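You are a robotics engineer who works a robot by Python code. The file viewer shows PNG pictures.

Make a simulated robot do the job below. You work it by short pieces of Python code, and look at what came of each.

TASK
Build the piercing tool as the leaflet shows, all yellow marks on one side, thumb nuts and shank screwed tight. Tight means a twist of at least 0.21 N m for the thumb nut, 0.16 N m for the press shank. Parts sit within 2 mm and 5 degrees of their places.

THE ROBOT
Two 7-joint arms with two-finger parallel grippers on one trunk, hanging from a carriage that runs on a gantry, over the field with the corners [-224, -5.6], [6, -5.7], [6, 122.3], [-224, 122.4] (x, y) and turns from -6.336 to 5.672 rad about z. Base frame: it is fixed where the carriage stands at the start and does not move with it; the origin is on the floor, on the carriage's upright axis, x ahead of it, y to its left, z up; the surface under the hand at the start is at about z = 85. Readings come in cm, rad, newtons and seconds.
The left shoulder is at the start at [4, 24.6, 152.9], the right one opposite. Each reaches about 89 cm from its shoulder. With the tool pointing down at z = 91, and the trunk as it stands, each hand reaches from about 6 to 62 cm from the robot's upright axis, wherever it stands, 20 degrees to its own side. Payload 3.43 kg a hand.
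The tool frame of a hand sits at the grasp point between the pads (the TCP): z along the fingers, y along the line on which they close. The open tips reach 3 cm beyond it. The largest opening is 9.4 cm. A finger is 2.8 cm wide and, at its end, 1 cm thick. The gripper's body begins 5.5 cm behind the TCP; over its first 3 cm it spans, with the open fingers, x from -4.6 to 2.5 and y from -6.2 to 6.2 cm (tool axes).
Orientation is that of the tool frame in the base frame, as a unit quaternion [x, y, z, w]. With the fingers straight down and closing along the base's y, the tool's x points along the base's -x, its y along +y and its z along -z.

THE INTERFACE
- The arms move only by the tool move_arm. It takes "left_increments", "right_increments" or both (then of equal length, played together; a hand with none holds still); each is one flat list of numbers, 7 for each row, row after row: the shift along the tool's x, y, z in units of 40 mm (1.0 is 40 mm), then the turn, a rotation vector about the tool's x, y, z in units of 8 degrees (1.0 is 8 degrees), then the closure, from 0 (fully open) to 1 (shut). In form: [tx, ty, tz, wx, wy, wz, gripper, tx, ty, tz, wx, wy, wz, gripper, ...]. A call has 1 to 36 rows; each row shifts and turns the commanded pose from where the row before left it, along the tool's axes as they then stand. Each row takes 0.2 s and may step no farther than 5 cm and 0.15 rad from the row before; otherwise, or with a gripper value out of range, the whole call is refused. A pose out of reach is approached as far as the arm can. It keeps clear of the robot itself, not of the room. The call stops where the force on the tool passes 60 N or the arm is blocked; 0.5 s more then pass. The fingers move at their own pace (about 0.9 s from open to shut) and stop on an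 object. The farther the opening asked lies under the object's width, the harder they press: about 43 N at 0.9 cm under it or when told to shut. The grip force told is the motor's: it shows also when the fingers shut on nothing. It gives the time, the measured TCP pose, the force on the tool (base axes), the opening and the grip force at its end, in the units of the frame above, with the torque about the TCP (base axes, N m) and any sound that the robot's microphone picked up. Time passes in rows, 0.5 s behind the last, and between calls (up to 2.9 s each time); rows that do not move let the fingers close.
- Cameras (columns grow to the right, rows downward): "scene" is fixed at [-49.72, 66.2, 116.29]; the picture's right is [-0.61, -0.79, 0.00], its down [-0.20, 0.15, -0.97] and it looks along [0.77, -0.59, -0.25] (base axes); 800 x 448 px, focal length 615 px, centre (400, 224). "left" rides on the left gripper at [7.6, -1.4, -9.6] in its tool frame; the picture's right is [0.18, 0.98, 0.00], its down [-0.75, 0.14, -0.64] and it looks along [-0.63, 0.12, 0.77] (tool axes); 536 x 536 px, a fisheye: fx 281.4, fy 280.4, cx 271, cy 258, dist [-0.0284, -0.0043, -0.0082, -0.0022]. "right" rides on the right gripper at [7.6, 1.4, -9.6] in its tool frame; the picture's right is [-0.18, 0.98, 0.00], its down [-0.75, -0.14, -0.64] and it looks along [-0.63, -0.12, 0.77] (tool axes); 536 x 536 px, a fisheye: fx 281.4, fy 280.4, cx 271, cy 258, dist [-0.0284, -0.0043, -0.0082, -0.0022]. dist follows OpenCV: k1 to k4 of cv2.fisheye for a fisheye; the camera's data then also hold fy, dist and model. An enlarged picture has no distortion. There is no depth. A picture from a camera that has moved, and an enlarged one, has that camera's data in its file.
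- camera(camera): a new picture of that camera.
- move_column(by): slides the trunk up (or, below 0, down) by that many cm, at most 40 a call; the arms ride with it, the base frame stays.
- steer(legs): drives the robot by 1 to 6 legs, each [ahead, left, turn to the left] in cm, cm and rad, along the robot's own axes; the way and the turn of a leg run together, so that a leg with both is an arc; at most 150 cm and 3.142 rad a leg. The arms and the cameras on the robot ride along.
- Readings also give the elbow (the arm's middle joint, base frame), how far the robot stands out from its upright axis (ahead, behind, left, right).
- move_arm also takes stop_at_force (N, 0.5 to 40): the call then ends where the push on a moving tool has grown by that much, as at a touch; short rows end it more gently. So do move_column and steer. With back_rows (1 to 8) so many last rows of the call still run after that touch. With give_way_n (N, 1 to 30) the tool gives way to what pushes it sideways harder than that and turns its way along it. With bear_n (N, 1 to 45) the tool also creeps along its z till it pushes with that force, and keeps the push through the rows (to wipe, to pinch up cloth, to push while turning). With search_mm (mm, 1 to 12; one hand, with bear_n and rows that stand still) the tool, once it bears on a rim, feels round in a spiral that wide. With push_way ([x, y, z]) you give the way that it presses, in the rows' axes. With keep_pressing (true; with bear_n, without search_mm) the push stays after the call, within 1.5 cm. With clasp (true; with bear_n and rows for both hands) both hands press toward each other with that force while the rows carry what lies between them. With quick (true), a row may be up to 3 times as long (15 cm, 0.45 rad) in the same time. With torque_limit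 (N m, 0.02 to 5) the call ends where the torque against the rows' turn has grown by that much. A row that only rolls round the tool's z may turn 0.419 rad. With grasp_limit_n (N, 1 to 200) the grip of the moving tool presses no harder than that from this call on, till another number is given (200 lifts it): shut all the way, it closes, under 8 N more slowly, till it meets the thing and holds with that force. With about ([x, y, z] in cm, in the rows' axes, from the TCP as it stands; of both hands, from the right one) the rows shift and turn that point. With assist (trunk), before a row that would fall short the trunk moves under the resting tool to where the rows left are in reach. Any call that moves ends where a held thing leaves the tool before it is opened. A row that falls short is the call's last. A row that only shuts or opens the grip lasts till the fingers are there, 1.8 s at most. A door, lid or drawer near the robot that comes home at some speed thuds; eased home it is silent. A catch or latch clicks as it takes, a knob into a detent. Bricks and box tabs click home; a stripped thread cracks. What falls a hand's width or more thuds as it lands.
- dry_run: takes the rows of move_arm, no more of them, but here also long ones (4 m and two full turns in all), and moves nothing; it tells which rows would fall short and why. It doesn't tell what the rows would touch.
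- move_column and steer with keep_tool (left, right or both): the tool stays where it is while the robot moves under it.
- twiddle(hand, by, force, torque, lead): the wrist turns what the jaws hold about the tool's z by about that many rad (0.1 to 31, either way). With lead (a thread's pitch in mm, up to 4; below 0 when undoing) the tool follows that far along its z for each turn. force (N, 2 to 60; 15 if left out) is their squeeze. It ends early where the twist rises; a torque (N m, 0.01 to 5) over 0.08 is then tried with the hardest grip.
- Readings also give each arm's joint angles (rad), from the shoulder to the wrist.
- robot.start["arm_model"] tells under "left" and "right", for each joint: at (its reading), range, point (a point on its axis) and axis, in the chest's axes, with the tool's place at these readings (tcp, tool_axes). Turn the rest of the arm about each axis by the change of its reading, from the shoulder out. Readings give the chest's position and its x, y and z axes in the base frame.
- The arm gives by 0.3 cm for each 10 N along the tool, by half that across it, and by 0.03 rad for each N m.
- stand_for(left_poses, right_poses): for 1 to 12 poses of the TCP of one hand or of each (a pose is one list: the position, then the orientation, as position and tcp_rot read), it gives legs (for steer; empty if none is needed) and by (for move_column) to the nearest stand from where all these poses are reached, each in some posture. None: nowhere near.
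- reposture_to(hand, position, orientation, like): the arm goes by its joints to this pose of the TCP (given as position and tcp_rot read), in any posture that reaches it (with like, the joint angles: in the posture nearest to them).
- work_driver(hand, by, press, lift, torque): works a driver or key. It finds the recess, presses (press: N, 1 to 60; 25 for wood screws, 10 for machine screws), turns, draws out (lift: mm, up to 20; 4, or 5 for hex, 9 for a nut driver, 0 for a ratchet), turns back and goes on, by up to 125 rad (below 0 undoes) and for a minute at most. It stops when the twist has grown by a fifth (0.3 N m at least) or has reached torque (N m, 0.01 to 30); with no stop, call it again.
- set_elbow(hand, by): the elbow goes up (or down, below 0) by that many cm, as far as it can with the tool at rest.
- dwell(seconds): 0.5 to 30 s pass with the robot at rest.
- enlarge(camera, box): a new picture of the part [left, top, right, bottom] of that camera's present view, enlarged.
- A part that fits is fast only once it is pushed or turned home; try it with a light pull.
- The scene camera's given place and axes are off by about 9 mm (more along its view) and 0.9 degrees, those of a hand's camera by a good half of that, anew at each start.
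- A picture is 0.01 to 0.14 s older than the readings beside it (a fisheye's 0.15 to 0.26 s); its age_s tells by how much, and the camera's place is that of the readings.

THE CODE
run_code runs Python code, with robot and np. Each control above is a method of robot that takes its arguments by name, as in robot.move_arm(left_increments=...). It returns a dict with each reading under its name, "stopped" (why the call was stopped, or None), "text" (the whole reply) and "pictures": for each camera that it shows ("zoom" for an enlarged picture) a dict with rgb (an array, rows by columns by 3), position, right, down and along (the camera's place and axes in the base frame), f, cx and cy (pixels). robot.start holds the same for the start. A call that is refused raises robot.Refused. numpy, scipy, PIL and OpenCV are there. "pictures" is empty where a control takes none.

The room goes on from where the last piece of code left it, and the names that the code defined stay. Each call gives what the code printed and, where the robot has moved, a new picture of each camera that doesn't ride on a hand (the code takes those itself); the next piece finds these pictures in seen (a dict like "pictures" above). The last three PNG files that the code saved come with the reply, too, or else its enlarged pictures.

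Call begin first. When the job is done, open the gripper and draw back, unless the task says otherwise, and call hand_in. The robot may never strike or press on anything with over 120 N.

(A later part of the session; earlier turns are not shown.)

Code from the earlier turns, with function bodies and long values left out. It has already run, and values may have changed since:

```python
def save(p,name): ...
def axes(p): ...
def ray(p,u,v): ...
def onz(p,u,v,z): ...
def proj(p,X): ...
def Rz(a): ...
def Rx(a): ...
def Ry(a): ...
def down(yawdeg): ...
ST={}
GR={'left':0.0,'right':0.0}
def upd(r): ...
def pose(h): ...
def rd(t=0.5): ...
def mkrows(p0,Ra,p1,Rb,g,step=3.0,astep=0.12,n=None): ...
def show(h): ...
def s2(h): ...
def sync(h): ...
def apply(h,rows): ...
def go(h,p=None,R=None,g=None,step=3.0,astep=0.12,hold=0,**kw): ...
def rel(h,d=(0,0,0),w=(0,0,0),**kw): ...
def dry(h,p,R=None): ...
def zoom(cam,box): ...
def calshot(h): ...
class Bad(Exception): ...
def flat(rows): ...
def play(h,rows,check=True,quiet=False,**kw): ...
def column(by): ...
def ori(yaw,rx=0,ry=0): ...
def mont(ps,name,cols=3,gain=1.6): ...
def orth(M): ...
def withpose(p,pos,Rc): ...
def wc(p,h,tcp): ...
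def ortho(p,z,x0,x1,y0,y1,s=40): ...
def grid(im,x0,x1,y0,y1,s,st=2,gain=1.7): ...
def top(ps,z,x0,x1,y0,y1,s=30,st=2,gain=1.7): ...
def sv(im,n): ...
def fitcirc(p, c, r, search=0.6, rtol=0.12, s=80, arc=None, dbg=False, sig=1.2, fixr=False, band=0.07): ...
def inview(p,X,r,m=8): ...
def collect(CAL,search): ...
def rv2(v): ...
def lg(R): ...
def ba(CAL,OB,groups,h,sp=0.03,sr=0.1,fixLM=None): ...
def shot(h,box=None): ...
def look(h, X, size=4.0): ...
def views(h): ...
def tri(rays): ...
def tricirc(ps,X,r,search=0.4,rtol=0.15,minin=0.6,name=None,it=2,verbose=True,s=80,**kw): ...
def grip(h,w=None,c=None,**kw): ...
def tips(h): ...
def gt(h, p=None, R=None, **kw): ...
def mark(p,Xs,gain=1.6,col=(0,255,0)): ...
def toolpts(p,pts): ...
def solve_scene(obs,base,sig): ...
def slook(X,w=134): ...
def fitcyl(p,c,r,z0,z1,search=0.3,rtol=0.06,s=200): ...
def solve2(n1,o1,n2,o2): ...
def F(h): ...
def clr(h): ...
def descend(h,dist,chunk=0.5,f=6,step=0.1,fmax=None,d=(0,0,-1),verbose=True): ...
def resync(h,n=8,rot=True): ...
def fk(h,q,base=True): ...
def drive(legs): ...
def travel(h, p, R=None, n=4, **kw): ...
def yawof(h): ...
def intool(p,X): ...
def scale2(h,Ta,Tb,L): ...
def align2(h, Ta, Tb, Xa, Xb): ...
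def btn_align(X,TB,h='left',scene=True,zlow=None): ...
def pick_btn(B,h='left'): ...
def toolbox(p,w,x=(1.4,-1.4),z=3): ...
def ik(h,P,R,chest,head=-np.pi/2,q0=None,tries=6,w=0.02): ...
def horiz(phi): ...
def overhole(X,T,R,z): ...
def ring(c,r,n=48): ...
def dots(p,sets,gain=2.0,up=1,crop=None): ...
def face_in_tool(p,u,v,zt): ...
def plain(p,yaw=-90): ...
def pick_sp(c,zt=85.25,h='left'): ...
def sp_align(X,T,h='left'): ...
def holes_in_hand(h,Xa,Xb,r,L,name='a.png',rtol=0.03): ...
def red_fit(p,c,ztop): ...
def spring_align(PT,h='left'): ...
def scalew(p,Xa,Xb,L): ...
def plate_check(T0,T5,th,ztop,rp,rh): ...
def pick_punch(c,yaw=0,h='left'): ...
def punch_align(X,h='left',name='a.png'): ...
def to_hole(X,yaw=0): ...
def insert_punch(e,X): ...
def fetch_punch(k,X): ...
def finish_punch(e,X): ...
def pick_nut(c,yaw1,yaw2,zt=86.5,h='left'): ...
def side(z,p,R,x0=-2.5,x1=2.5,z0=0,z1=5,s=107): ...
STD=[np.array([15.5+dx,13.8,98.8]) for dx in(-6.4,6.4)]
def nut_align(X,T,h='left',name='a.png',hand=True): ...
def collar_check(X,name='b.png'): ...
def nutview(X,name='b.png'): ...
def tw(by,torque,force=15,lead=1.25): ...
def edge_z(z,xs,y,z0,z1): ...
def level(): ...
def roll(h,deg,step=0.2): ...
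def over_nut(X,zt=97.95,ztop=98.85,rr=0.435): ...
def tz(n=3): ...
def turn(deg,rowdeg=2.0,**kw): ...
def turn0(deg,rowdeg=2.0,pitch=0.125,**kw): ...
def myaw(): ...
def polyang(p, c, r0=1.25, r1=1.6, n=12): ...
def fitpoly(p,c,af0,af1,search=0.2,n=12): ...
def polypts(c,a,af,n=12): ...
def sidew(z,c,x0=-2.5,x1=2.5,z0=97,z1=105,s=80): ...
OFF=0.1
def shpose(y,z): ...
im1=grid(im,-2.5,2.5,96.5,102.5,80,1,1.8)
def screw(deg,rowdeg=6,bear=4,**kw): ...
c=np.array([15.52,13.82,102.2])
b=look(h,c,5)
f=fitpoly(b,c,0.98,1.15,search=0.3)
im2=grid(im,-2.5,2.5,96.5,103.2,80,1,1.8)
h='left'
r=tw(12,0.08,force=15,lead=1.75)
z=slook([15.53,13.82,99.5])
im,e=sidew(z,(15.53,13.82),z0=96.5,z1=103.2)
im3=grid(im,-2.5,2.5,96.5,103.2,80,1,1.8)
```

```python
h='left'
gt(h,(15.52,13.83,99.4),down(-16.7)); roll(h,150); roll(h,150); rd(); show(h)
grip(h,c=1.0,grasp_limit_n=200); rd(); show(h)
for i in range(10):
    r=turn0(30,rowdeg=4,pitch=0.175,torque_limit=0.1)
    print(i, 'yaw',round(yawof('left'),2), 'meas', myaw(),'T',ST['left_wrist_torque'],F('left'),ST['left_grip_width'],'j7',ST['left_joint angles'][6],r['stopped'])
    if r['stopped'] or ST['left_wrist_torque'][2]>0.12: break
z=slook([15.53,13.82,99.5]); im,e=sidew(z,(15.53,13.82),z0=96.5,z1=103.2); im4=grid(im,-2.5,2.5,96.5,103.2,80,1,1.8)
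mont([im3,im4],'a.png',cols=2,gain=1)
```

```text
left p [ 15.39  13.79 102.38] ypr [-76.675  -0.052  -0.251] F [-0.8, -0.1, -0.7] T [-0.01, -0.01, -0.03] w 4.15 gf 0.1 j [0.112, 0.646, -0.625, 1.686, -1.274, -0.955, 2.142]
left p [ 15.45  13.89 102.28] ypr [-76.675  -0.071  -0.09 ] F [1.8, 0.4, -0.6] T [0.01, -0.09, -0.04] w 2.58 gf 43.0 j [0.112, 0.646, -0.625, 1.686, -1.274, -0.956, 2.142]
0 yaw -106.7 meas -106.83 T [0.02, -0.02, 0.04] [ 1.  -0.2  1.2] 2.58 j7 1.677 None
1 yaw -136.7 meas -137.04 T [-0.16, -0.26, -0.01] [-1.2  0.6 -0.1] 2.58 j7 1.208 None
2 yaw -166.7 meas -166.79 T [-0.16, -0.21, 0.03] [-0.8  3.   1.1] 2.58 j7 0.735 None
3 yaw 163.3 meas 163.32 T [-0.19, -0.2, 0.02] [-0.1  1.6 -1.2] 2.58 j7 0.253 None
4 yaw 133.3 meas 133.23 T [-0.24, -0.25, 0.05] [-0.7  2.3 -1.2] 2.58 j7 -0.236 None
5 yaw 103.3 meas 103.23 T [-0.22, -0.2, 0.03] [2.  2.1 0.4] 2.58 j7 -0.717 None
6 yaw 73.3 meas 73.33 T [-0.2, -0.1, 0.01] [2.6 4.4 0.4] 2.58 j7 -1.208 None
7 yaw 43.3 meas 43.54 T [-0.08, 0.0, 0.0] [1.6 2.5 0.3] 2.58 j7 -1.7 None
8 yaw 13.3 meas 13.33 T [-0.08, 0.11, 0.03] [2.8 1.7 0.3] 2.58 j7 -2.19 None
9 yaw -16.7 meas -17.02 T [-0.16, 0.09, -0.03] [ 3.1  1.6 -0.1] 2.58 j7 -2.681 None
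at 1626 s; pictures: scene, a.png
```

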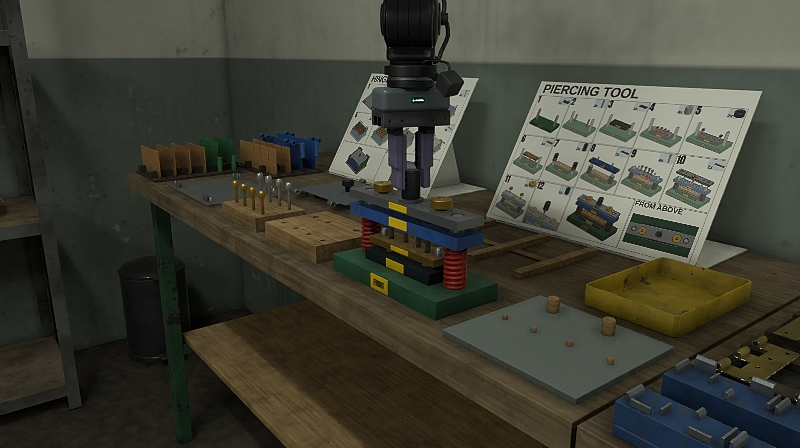

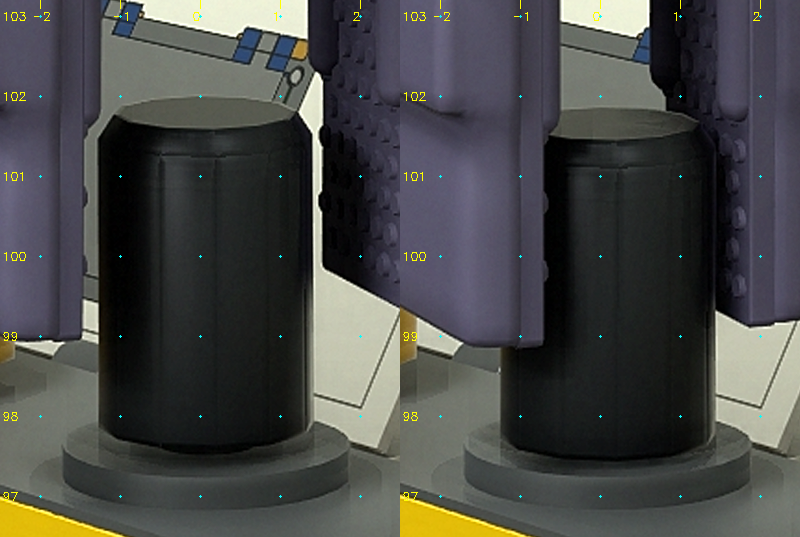

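```python
h='left'
grip(h,4.2); gt(h,(15.55,13.86,99.25),down(-16.7)); roll(h,105); roll(h,105); rd(); show(h)
grip(h,c=1.0); rd(); show(h)
for i in range(14):
    r=turn0(15,rowdeg=2.5,pitch=0.175,torque_limit=0.12)
    print(i, 'yaw',round(yawof('left'),2), 'meas', myaw(),'T',ST['left_wrist_torque'],F('left'),ST['left_grip_width'],'j7',ST['left_joint angles'][6],r['stopped'])
    if r['stopped'] or ST['left_wrist_torque'][2]>0.12: break
z=slook([15.53,13.82,99.5]); im,e=sidew(z,(15.53,13.82),z0=96.5,z1=103.2); im5=grid(im,-2.5,2.5,96.5,103.2,80,1,1.8)
mont([im4,im5],'a.png',cols=2,gain=1)
```

```text
left p [ 15.38  13.77 102.35] ypr [-166.915   -0.14     0.215] F [-0.9, 0.2, -0.6] T [0.0, -0.02, -0.02] w 4.17 gf 0.1 j [0.326, 0.773, -0.979, 1.707, -1.157, -0.808, 0.724]
left p [ 15.38  14.   102.3 ] ypr [-167.029   -0.14     0.215] F [-0.2, 2.2, 0.5] T [-0.01, -0.02, 0.0] w 2.6 gf 43.4 j [0.328, 0.775, -0.979, 1.707, -1.157, -0.805, 0.723]
0 yaw 178.3 meas 178.17 T [-0.05, -0.08, 0.0] [-0.9  0.4 -0.3] 2.6 j7 0.483 None
1 yaw 163.3 meas 163.2 T [-0.05, -0.03, 0.05] [-1.   1.8  1.1] 2.6 j7 0.246 None
2 yaw 148.3 meas 148.2 T [-0.01, -0.02, 0.04] [-1.1  1.5  0.6] 2.6 j7 0.003 None
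3 yaw 133.3 meas 133.48 T [-0.08, -0.01, 0.03] [-0.8  0.3  0.5] 2.6 j7 -0.236 None
4 yaw 118.3 meas 118.15 T [-0.16, -0.16, 0.04] [-0.1  2.7  0.4] 2.6 j7 -0.482 None
5 yaw 103.3 meas 102.82 T [-0.07, -0.03, 0.02] [-0.3  4.4  0. ] 2.6 j7 -0.73 None
6 yaw 88.3 meas 88.22 T [-0.08, -0.02, 0.04] [ 1.3  0.5 -0.5] 2.6 j7 -0.969 None
7 yaw 73.3 meas 73.17 T [-0.14, -0.17, 0.05] [ 0.9  2.5 -0.3] 2.6 j7 -1.211 None
8 yaw 60.26 meas 60.26 T [-0.07, -0.01, -0.13] [ 0.9  2.7 -0.3] 2.6 j7 -1.421 stopped in row 6 (left hand): the torque grew by the amount asked; the commanded pose is now the measured one
at 1648 s; pictures: scene, a.png
```

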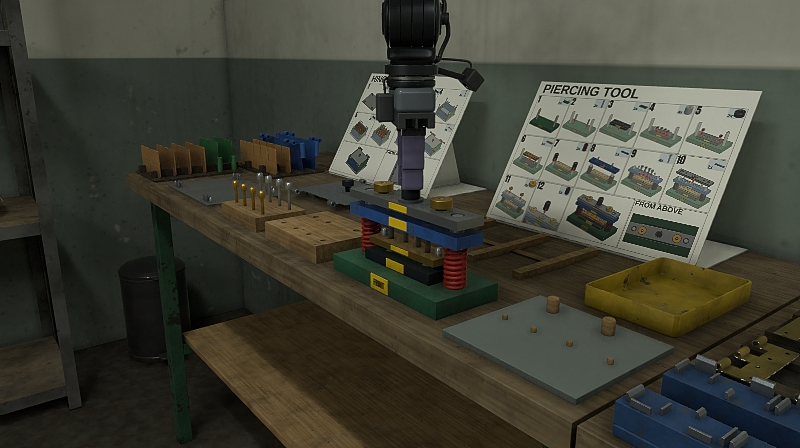

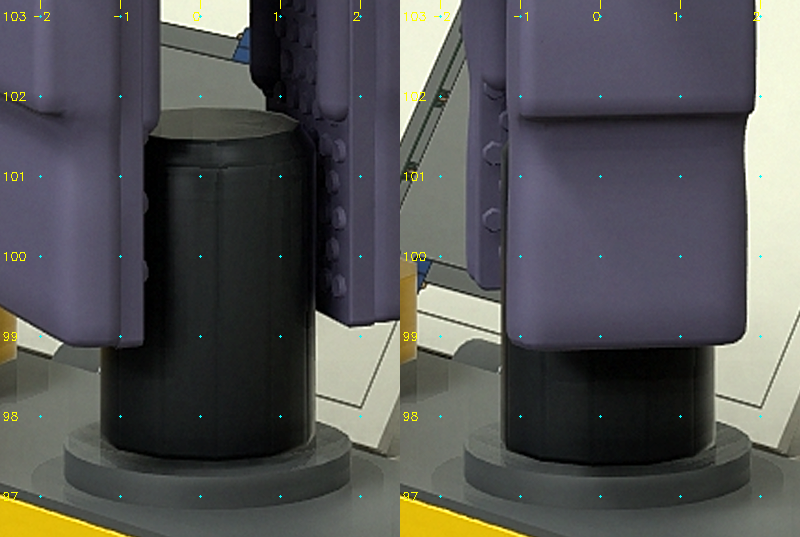

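```python
h='left'
for i in range(12):
    r=turn0(1.5,rowdeg=0.75,pitch=0.175)
    print(i, 'yaw',round(yawof('left'),2), 'meas', myaw(),'T',ST['left_wrist_torque'],F('left'),ST['left_grip_width'],r['stopped'],[l for l in r['text'].split('\n') if not l.startswith(('left','right','chest','stands','trunk','robot','t:'))])
    if r['stopped'] or ST['left_wrist_torque'][2]>0.27: break
print(tz(1),tz(1),tz(1))
```

```text
0 yaw 58.76 meas 59.43 T [0.0, -0.02, 0.16] [1.6 1.8 0.1] 2.6 None []
1 yaw 57.26 meas 58.15 T [-0.02, 0.03, 0.16] [0.8 2.  0.3] 2.6 None []
2 yaw 55.76 meas 56.46 T [-0.01, 0.01, 0.2] [ 1.5  2.2 -0.5] 2.6 None []
3 yaw 54.26 meas 55.28 T [-0.01, -0.01, 0.23] [ 0.   0.9 -0.6] 2.6 None []
4 yaw 52.76 meas 53.49 T [0.04, 0.04, 0.25] [1.4 2.1 0.3] 2.6 None []
5 yaw 51.26 meas 52.36 T [-0.07, 0.01, 0.24] [1.6 2.  0.1] 2.6 None []
6 yaw 49.76 meas 50.82 T [-0.02, 0.04, 0.29] [1.7 1.8 0.3] 2.6 None []
0.23 0.24 0.23
at 1654 s; pictures: scene
```

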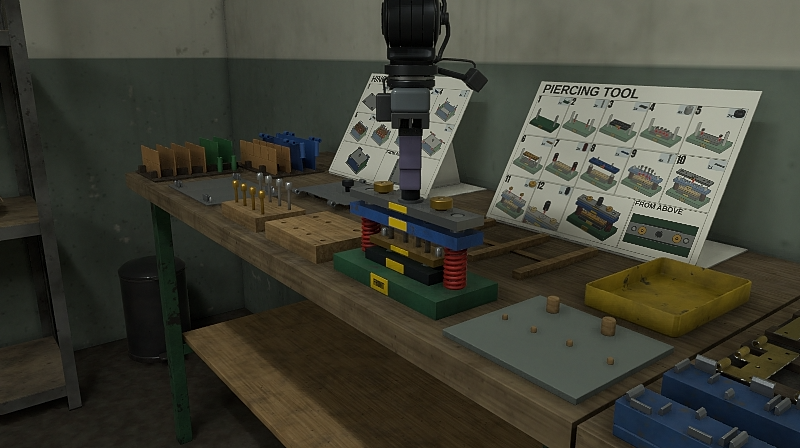

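```python
h='left'
grip(h,4.2); t=tips(h); gt(h,(t[0],t[1],105),step=1.0,stop_at_force=5); level()
gt(h,None,down(90)); 
out=[]
for nm,X in (('nut1',STD[0]),('shank',np.array([15.52,13.82,101.8])),('nut2',STD[1])):
    travel(h,(X[0],X[1]+3,105),down(90),n=2); rd()
    c=np.array([X[0],X[1],98.8 if nm!='shank' else 101.8]); b=look(h,c,4.5)
    f=fitpoly(b,c,*((1.36,1.48) if nm!='shank' else (1.0,1.15)),search=0.24); print(nm,f,ST['t'] if 't' in ST else '')
    out.append(dots(b,[polypts(f[3],f[1],f[2])],1.6))
mont(out,'a.png',cols=3,gain=1)
```

```text
top plate edge z left 97.225 right 97.340 | holder left 95.145 right 95.215
nut1 (120.165771484375, 22.0, 1.4499999999999995, array([ 9.16, 13.94, 98.8 ])) 1660.9
shank (41.722068786621094, 20.0, 1.0299999999999998, array([ 15.48,  13.96, 101.8 ])) 1663.1
nut2 (143.58558654785156, 24.0, 1.39, array([21.96, 13.88, 98.8 ])) 1665.2
at 1665 s; pictures: scene, a.png
```

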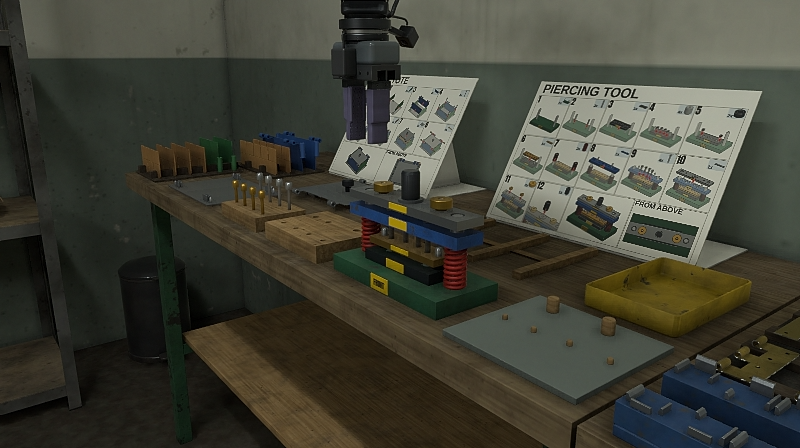

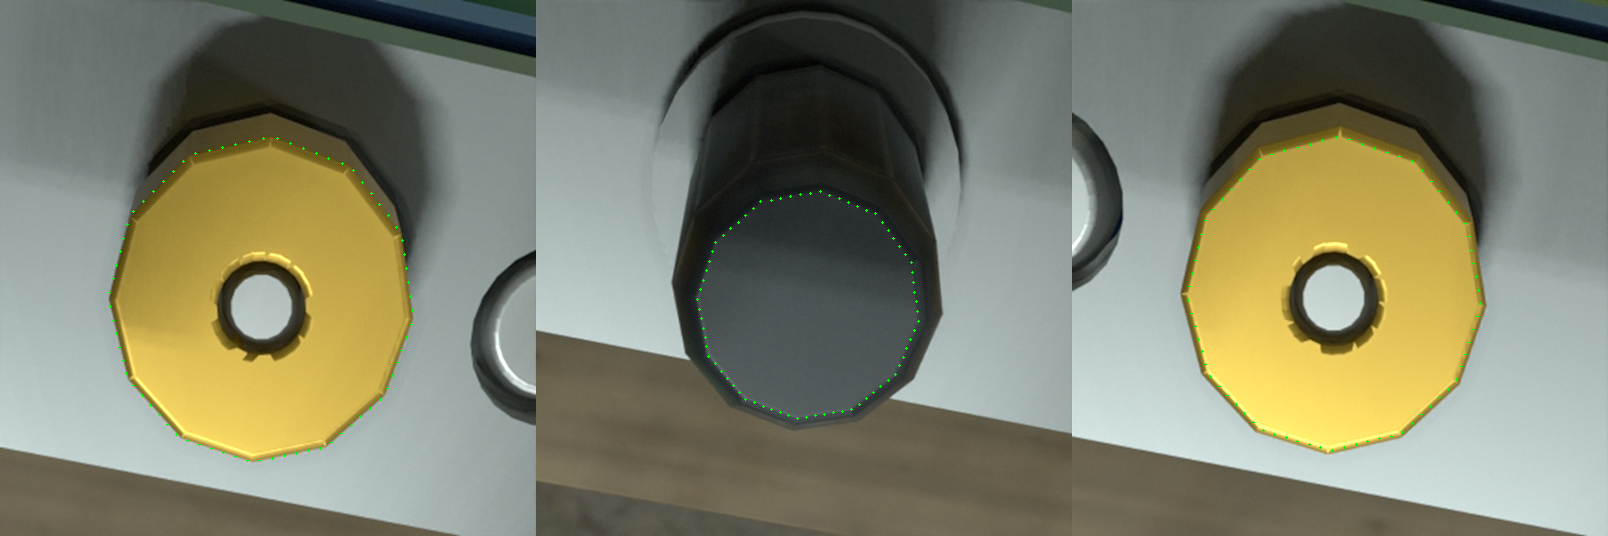

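```python
h='left'
travel(h,(21.89,13.82,105),down(174),n=4); resync(h,4)
gt(h,(21.89,13.82,100.5),step=1.0,stop_at_force=4); rd(); show(h)
r=gt(h,(21.89,13.82,97.85),step=0.5,stop_at_force=4); rd(); show(h)
if not r['stopped']:
    grip(h,c=1.0); rd(); show(h)
    for i in range(4):
        r=turn0(4,rowdeg=1.4,torque_limit=0.45); 
        print(i, 'yaw',round(yawof('left'),2), 'meas', myaw(),'T',ST['left_wrist_torque'],F('left'),ST['left_grip_width'],r['stopped'])
        if r['stopped'] or ST['left_wrist_torque'][2]>0.36: break
```

```text
resync [ 0.036 -0.082  0.01 ] [0.222 0.005 0.547] 4
left p [ 21.84  13.67 103.63] ypr [174.384   0.114  -0.006] F [0.5, 0.1, 0.6] T [-0.01, -0.03, 0.0] w 4.19 gf 0.0 j [0.522, 0.981, -1.251, 1.758, -1.021, -0.611, 0.419]
left p [ 21.93  13.81 100.99] ypr [174.384   0.114  -0.006] F [-1.0, 0.0, -0.8] T [-0.02, 0.04, 0.02] w 4.19 gf 0.1 j [0.499, 0.942, -1.271, 1.674, -0.946, -0.606, 0.347]
left p [ 21.94  13.85 100.99] ypr [174.384   0.114  -0.006] F [0.1, 2.1, 0.1] T [0.01, -0.03, -0.02] w 2.88 gf 43.4 j [0.499, 0.942, -1.271, 1.674, -0.948, -0.606, 0.347]
0 yaw 170.55 meas 171.28 T [0.02, 0.01, 0.34] [-0.1  0.5 -0.2] 2.88 None
1 yaw 166.55 meas 167.03 T [0.01, -0.01, 0.32] [-0.8  0.7 -0.9] 2.88 None
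2 yaw 162.55 meas 163.45 T [-0.02, 0.02, 0.43] [-0.1 -0.6  1.3] 2.88 None
at 1679 s; pictures: scene
```

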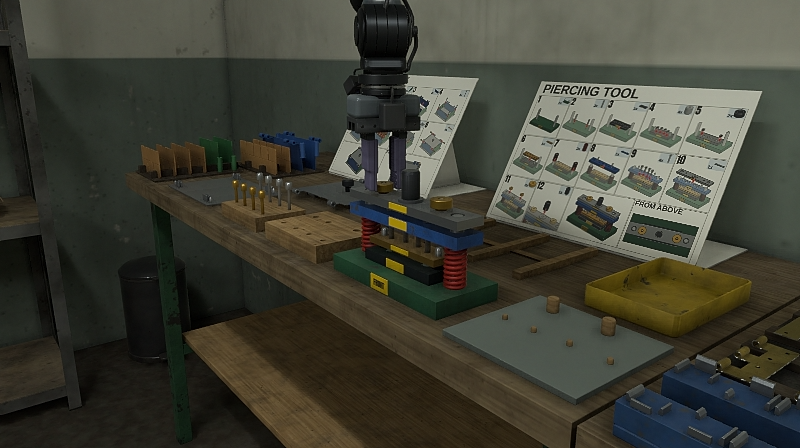

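```python
h='left'
grip(h,4.2); t=tips(h); gt(h,(t[0],t[1],105),step=1.0,stop_at_force=5)
travel(h,(9.13,13.86,105),down(172),n=5); resync(h,5)
gt(h,(9.13,13.86,100.5),step=1.0,stop_at_force=4); rd(); show(h)
r=gt(h,(9.13,13.86,97.85),step=0.5,stop_at_force=4); rd(); show(h)
if not r['stopped']:
    grip(h,c=1.0); rd(); show(h)
    r=turn0(3,rowdeg=1.0,torque_limit=0.48); 
    print('yaw',round(yawof('left'),2), 'meas', myaw(),'T',ST['left_wrist_torque'],F('left'),ST['left_grip_width'],r['stopped'],[l for l in r['text'].split('\n') if not l.startswith(('left','right','chest','stands','trunk','robot','t:'))])
    grip(h,4.2); t=tips(h); gt(h,(t[0],t[1],106),step=1.0,stop_at_force=5)
level()
```

```text
resync [ 0.006 -0.007  0.098] [-0.12  -0.072 -0.14 ] 5
left p [  9.15  13.84 103.43] ypr [171.853   0.      0.   ] F [-0.3, 0.1, -1.3] T [0.01, 0.03, 0.04] w 4.15 gf 0.1 j [0.689, 0.688, -1.459, 1.721, -1.133, -0.71, 0.698]
left p [  9.11  13.81 100.67] ypr [171.853   0.      0.   ] F [0.2, -0.5, 0.4] T [0.0, 0.0, -0.04] w 4.15 gf 0.0 j [0.663, 0.663, -1.48, 1.642, -1.044, -0.707, 0.614]
left p [  9.12  13.79 100.67] ypr [171.976   0.008   0.114] F [1.1, 0.4, 0.8] T [0.01, 0.05, 0.08] w 2.82 gf 43.4 j [0.663, 0.663, -1.48, 1.642, -1.044, -0.709, 0.616]
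yaw 168.86 meas 169.45 T [0.01, -0.02, 0.34] [ 0.6 -1.6 -0.8] 2.81 None []
top plate edge z left 97.225 right 97.335 | holder left 95.140 right 95.215
at 1698 s; pictures: scene, 2663_zoom.png, 2664_zoom.png
```

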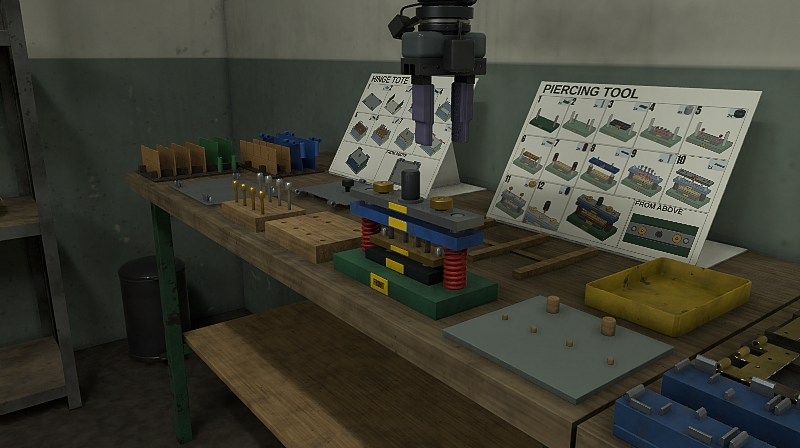

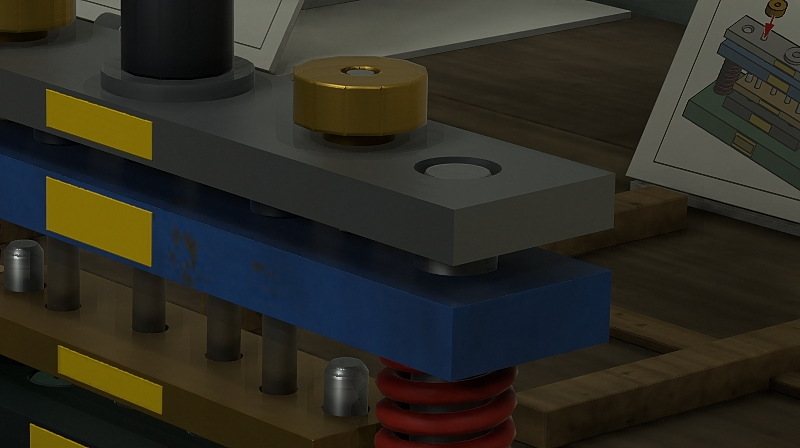

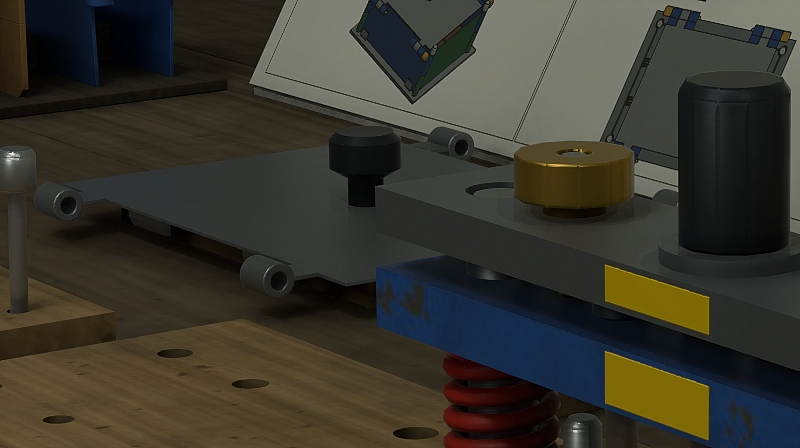

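```python
h='left'
gt(h,(9.13,13.86,108),step=1.5); 
try:
    travel(h,(6,24,109),down(172),n=2)
except Bad as e: print(e)
grip(h,9.4); rd(); show(h)
a=robot.enlarge(camera='scene',box=[320,150,520,325])['pictures']['zoom']['rgb']
b=robot.enlarge(camera='scene',box=[490,180,710,262])['pictures']['zoom']['rgb']
c=robot.enlarge(camera='scene',box=[555,180,635,245])['pictures']['zoom']['rgb']
from PIL import Image
for im,n,g in ((a,'a.png',1.7),(b,'b.png',1.3),(c,'c.png',1.3)):
    Image.fromarray(np.clip(np.asarray(im).astype(float)*g,0,255).astype(np.uint8)).save(n)
```

```text
left p [  6.07  24.18 112.01] ypr [171.861  -0.114   0.008] F [-0.2, 0.2, 0.0] T [0.03, 0.01, 0.01] w 9.38 gf 0.1 j [1.063, 0.613, -1.932, 2.192, -1.255, -0.714, 1.41]
at 1703 s; pictures: scene, a.png, b.png, c.png
```

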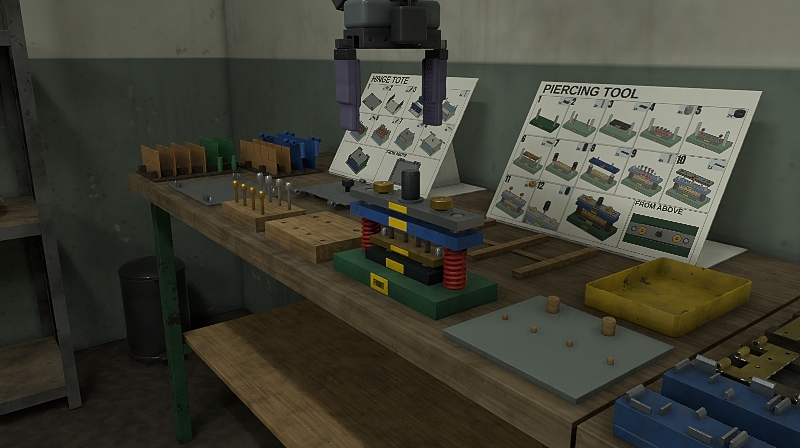

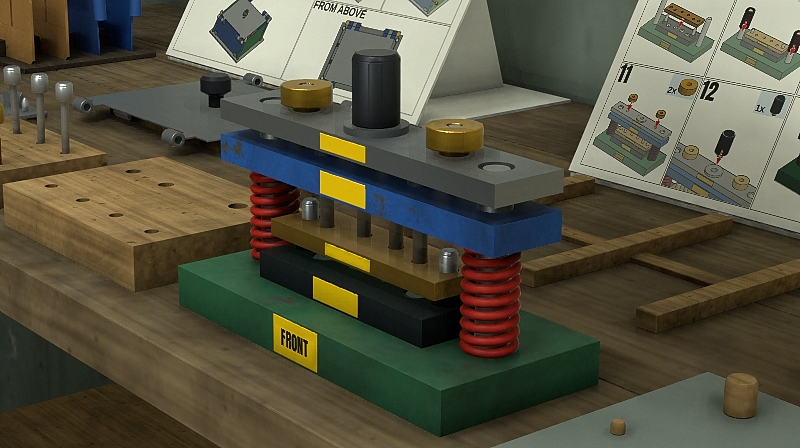

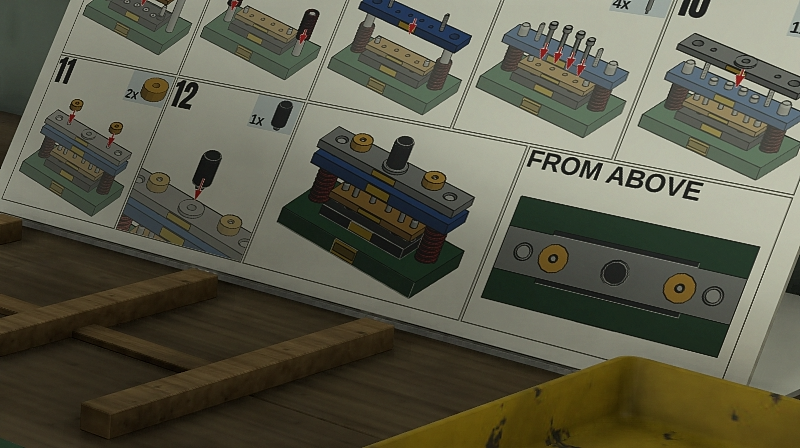

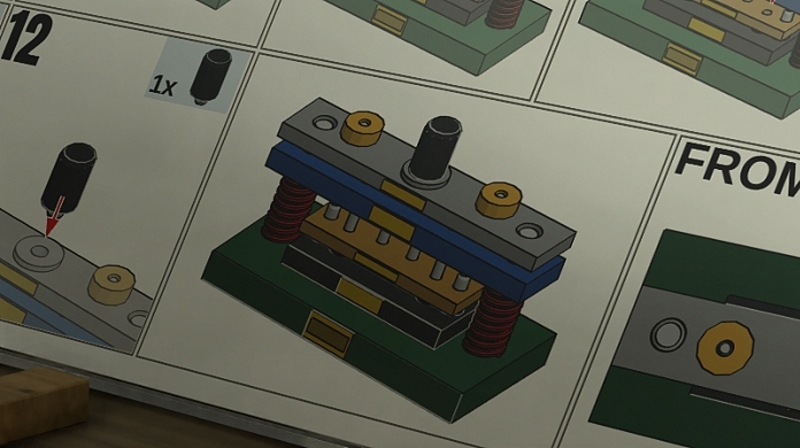

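Request:
hand_in()

```text
Handed in.
```

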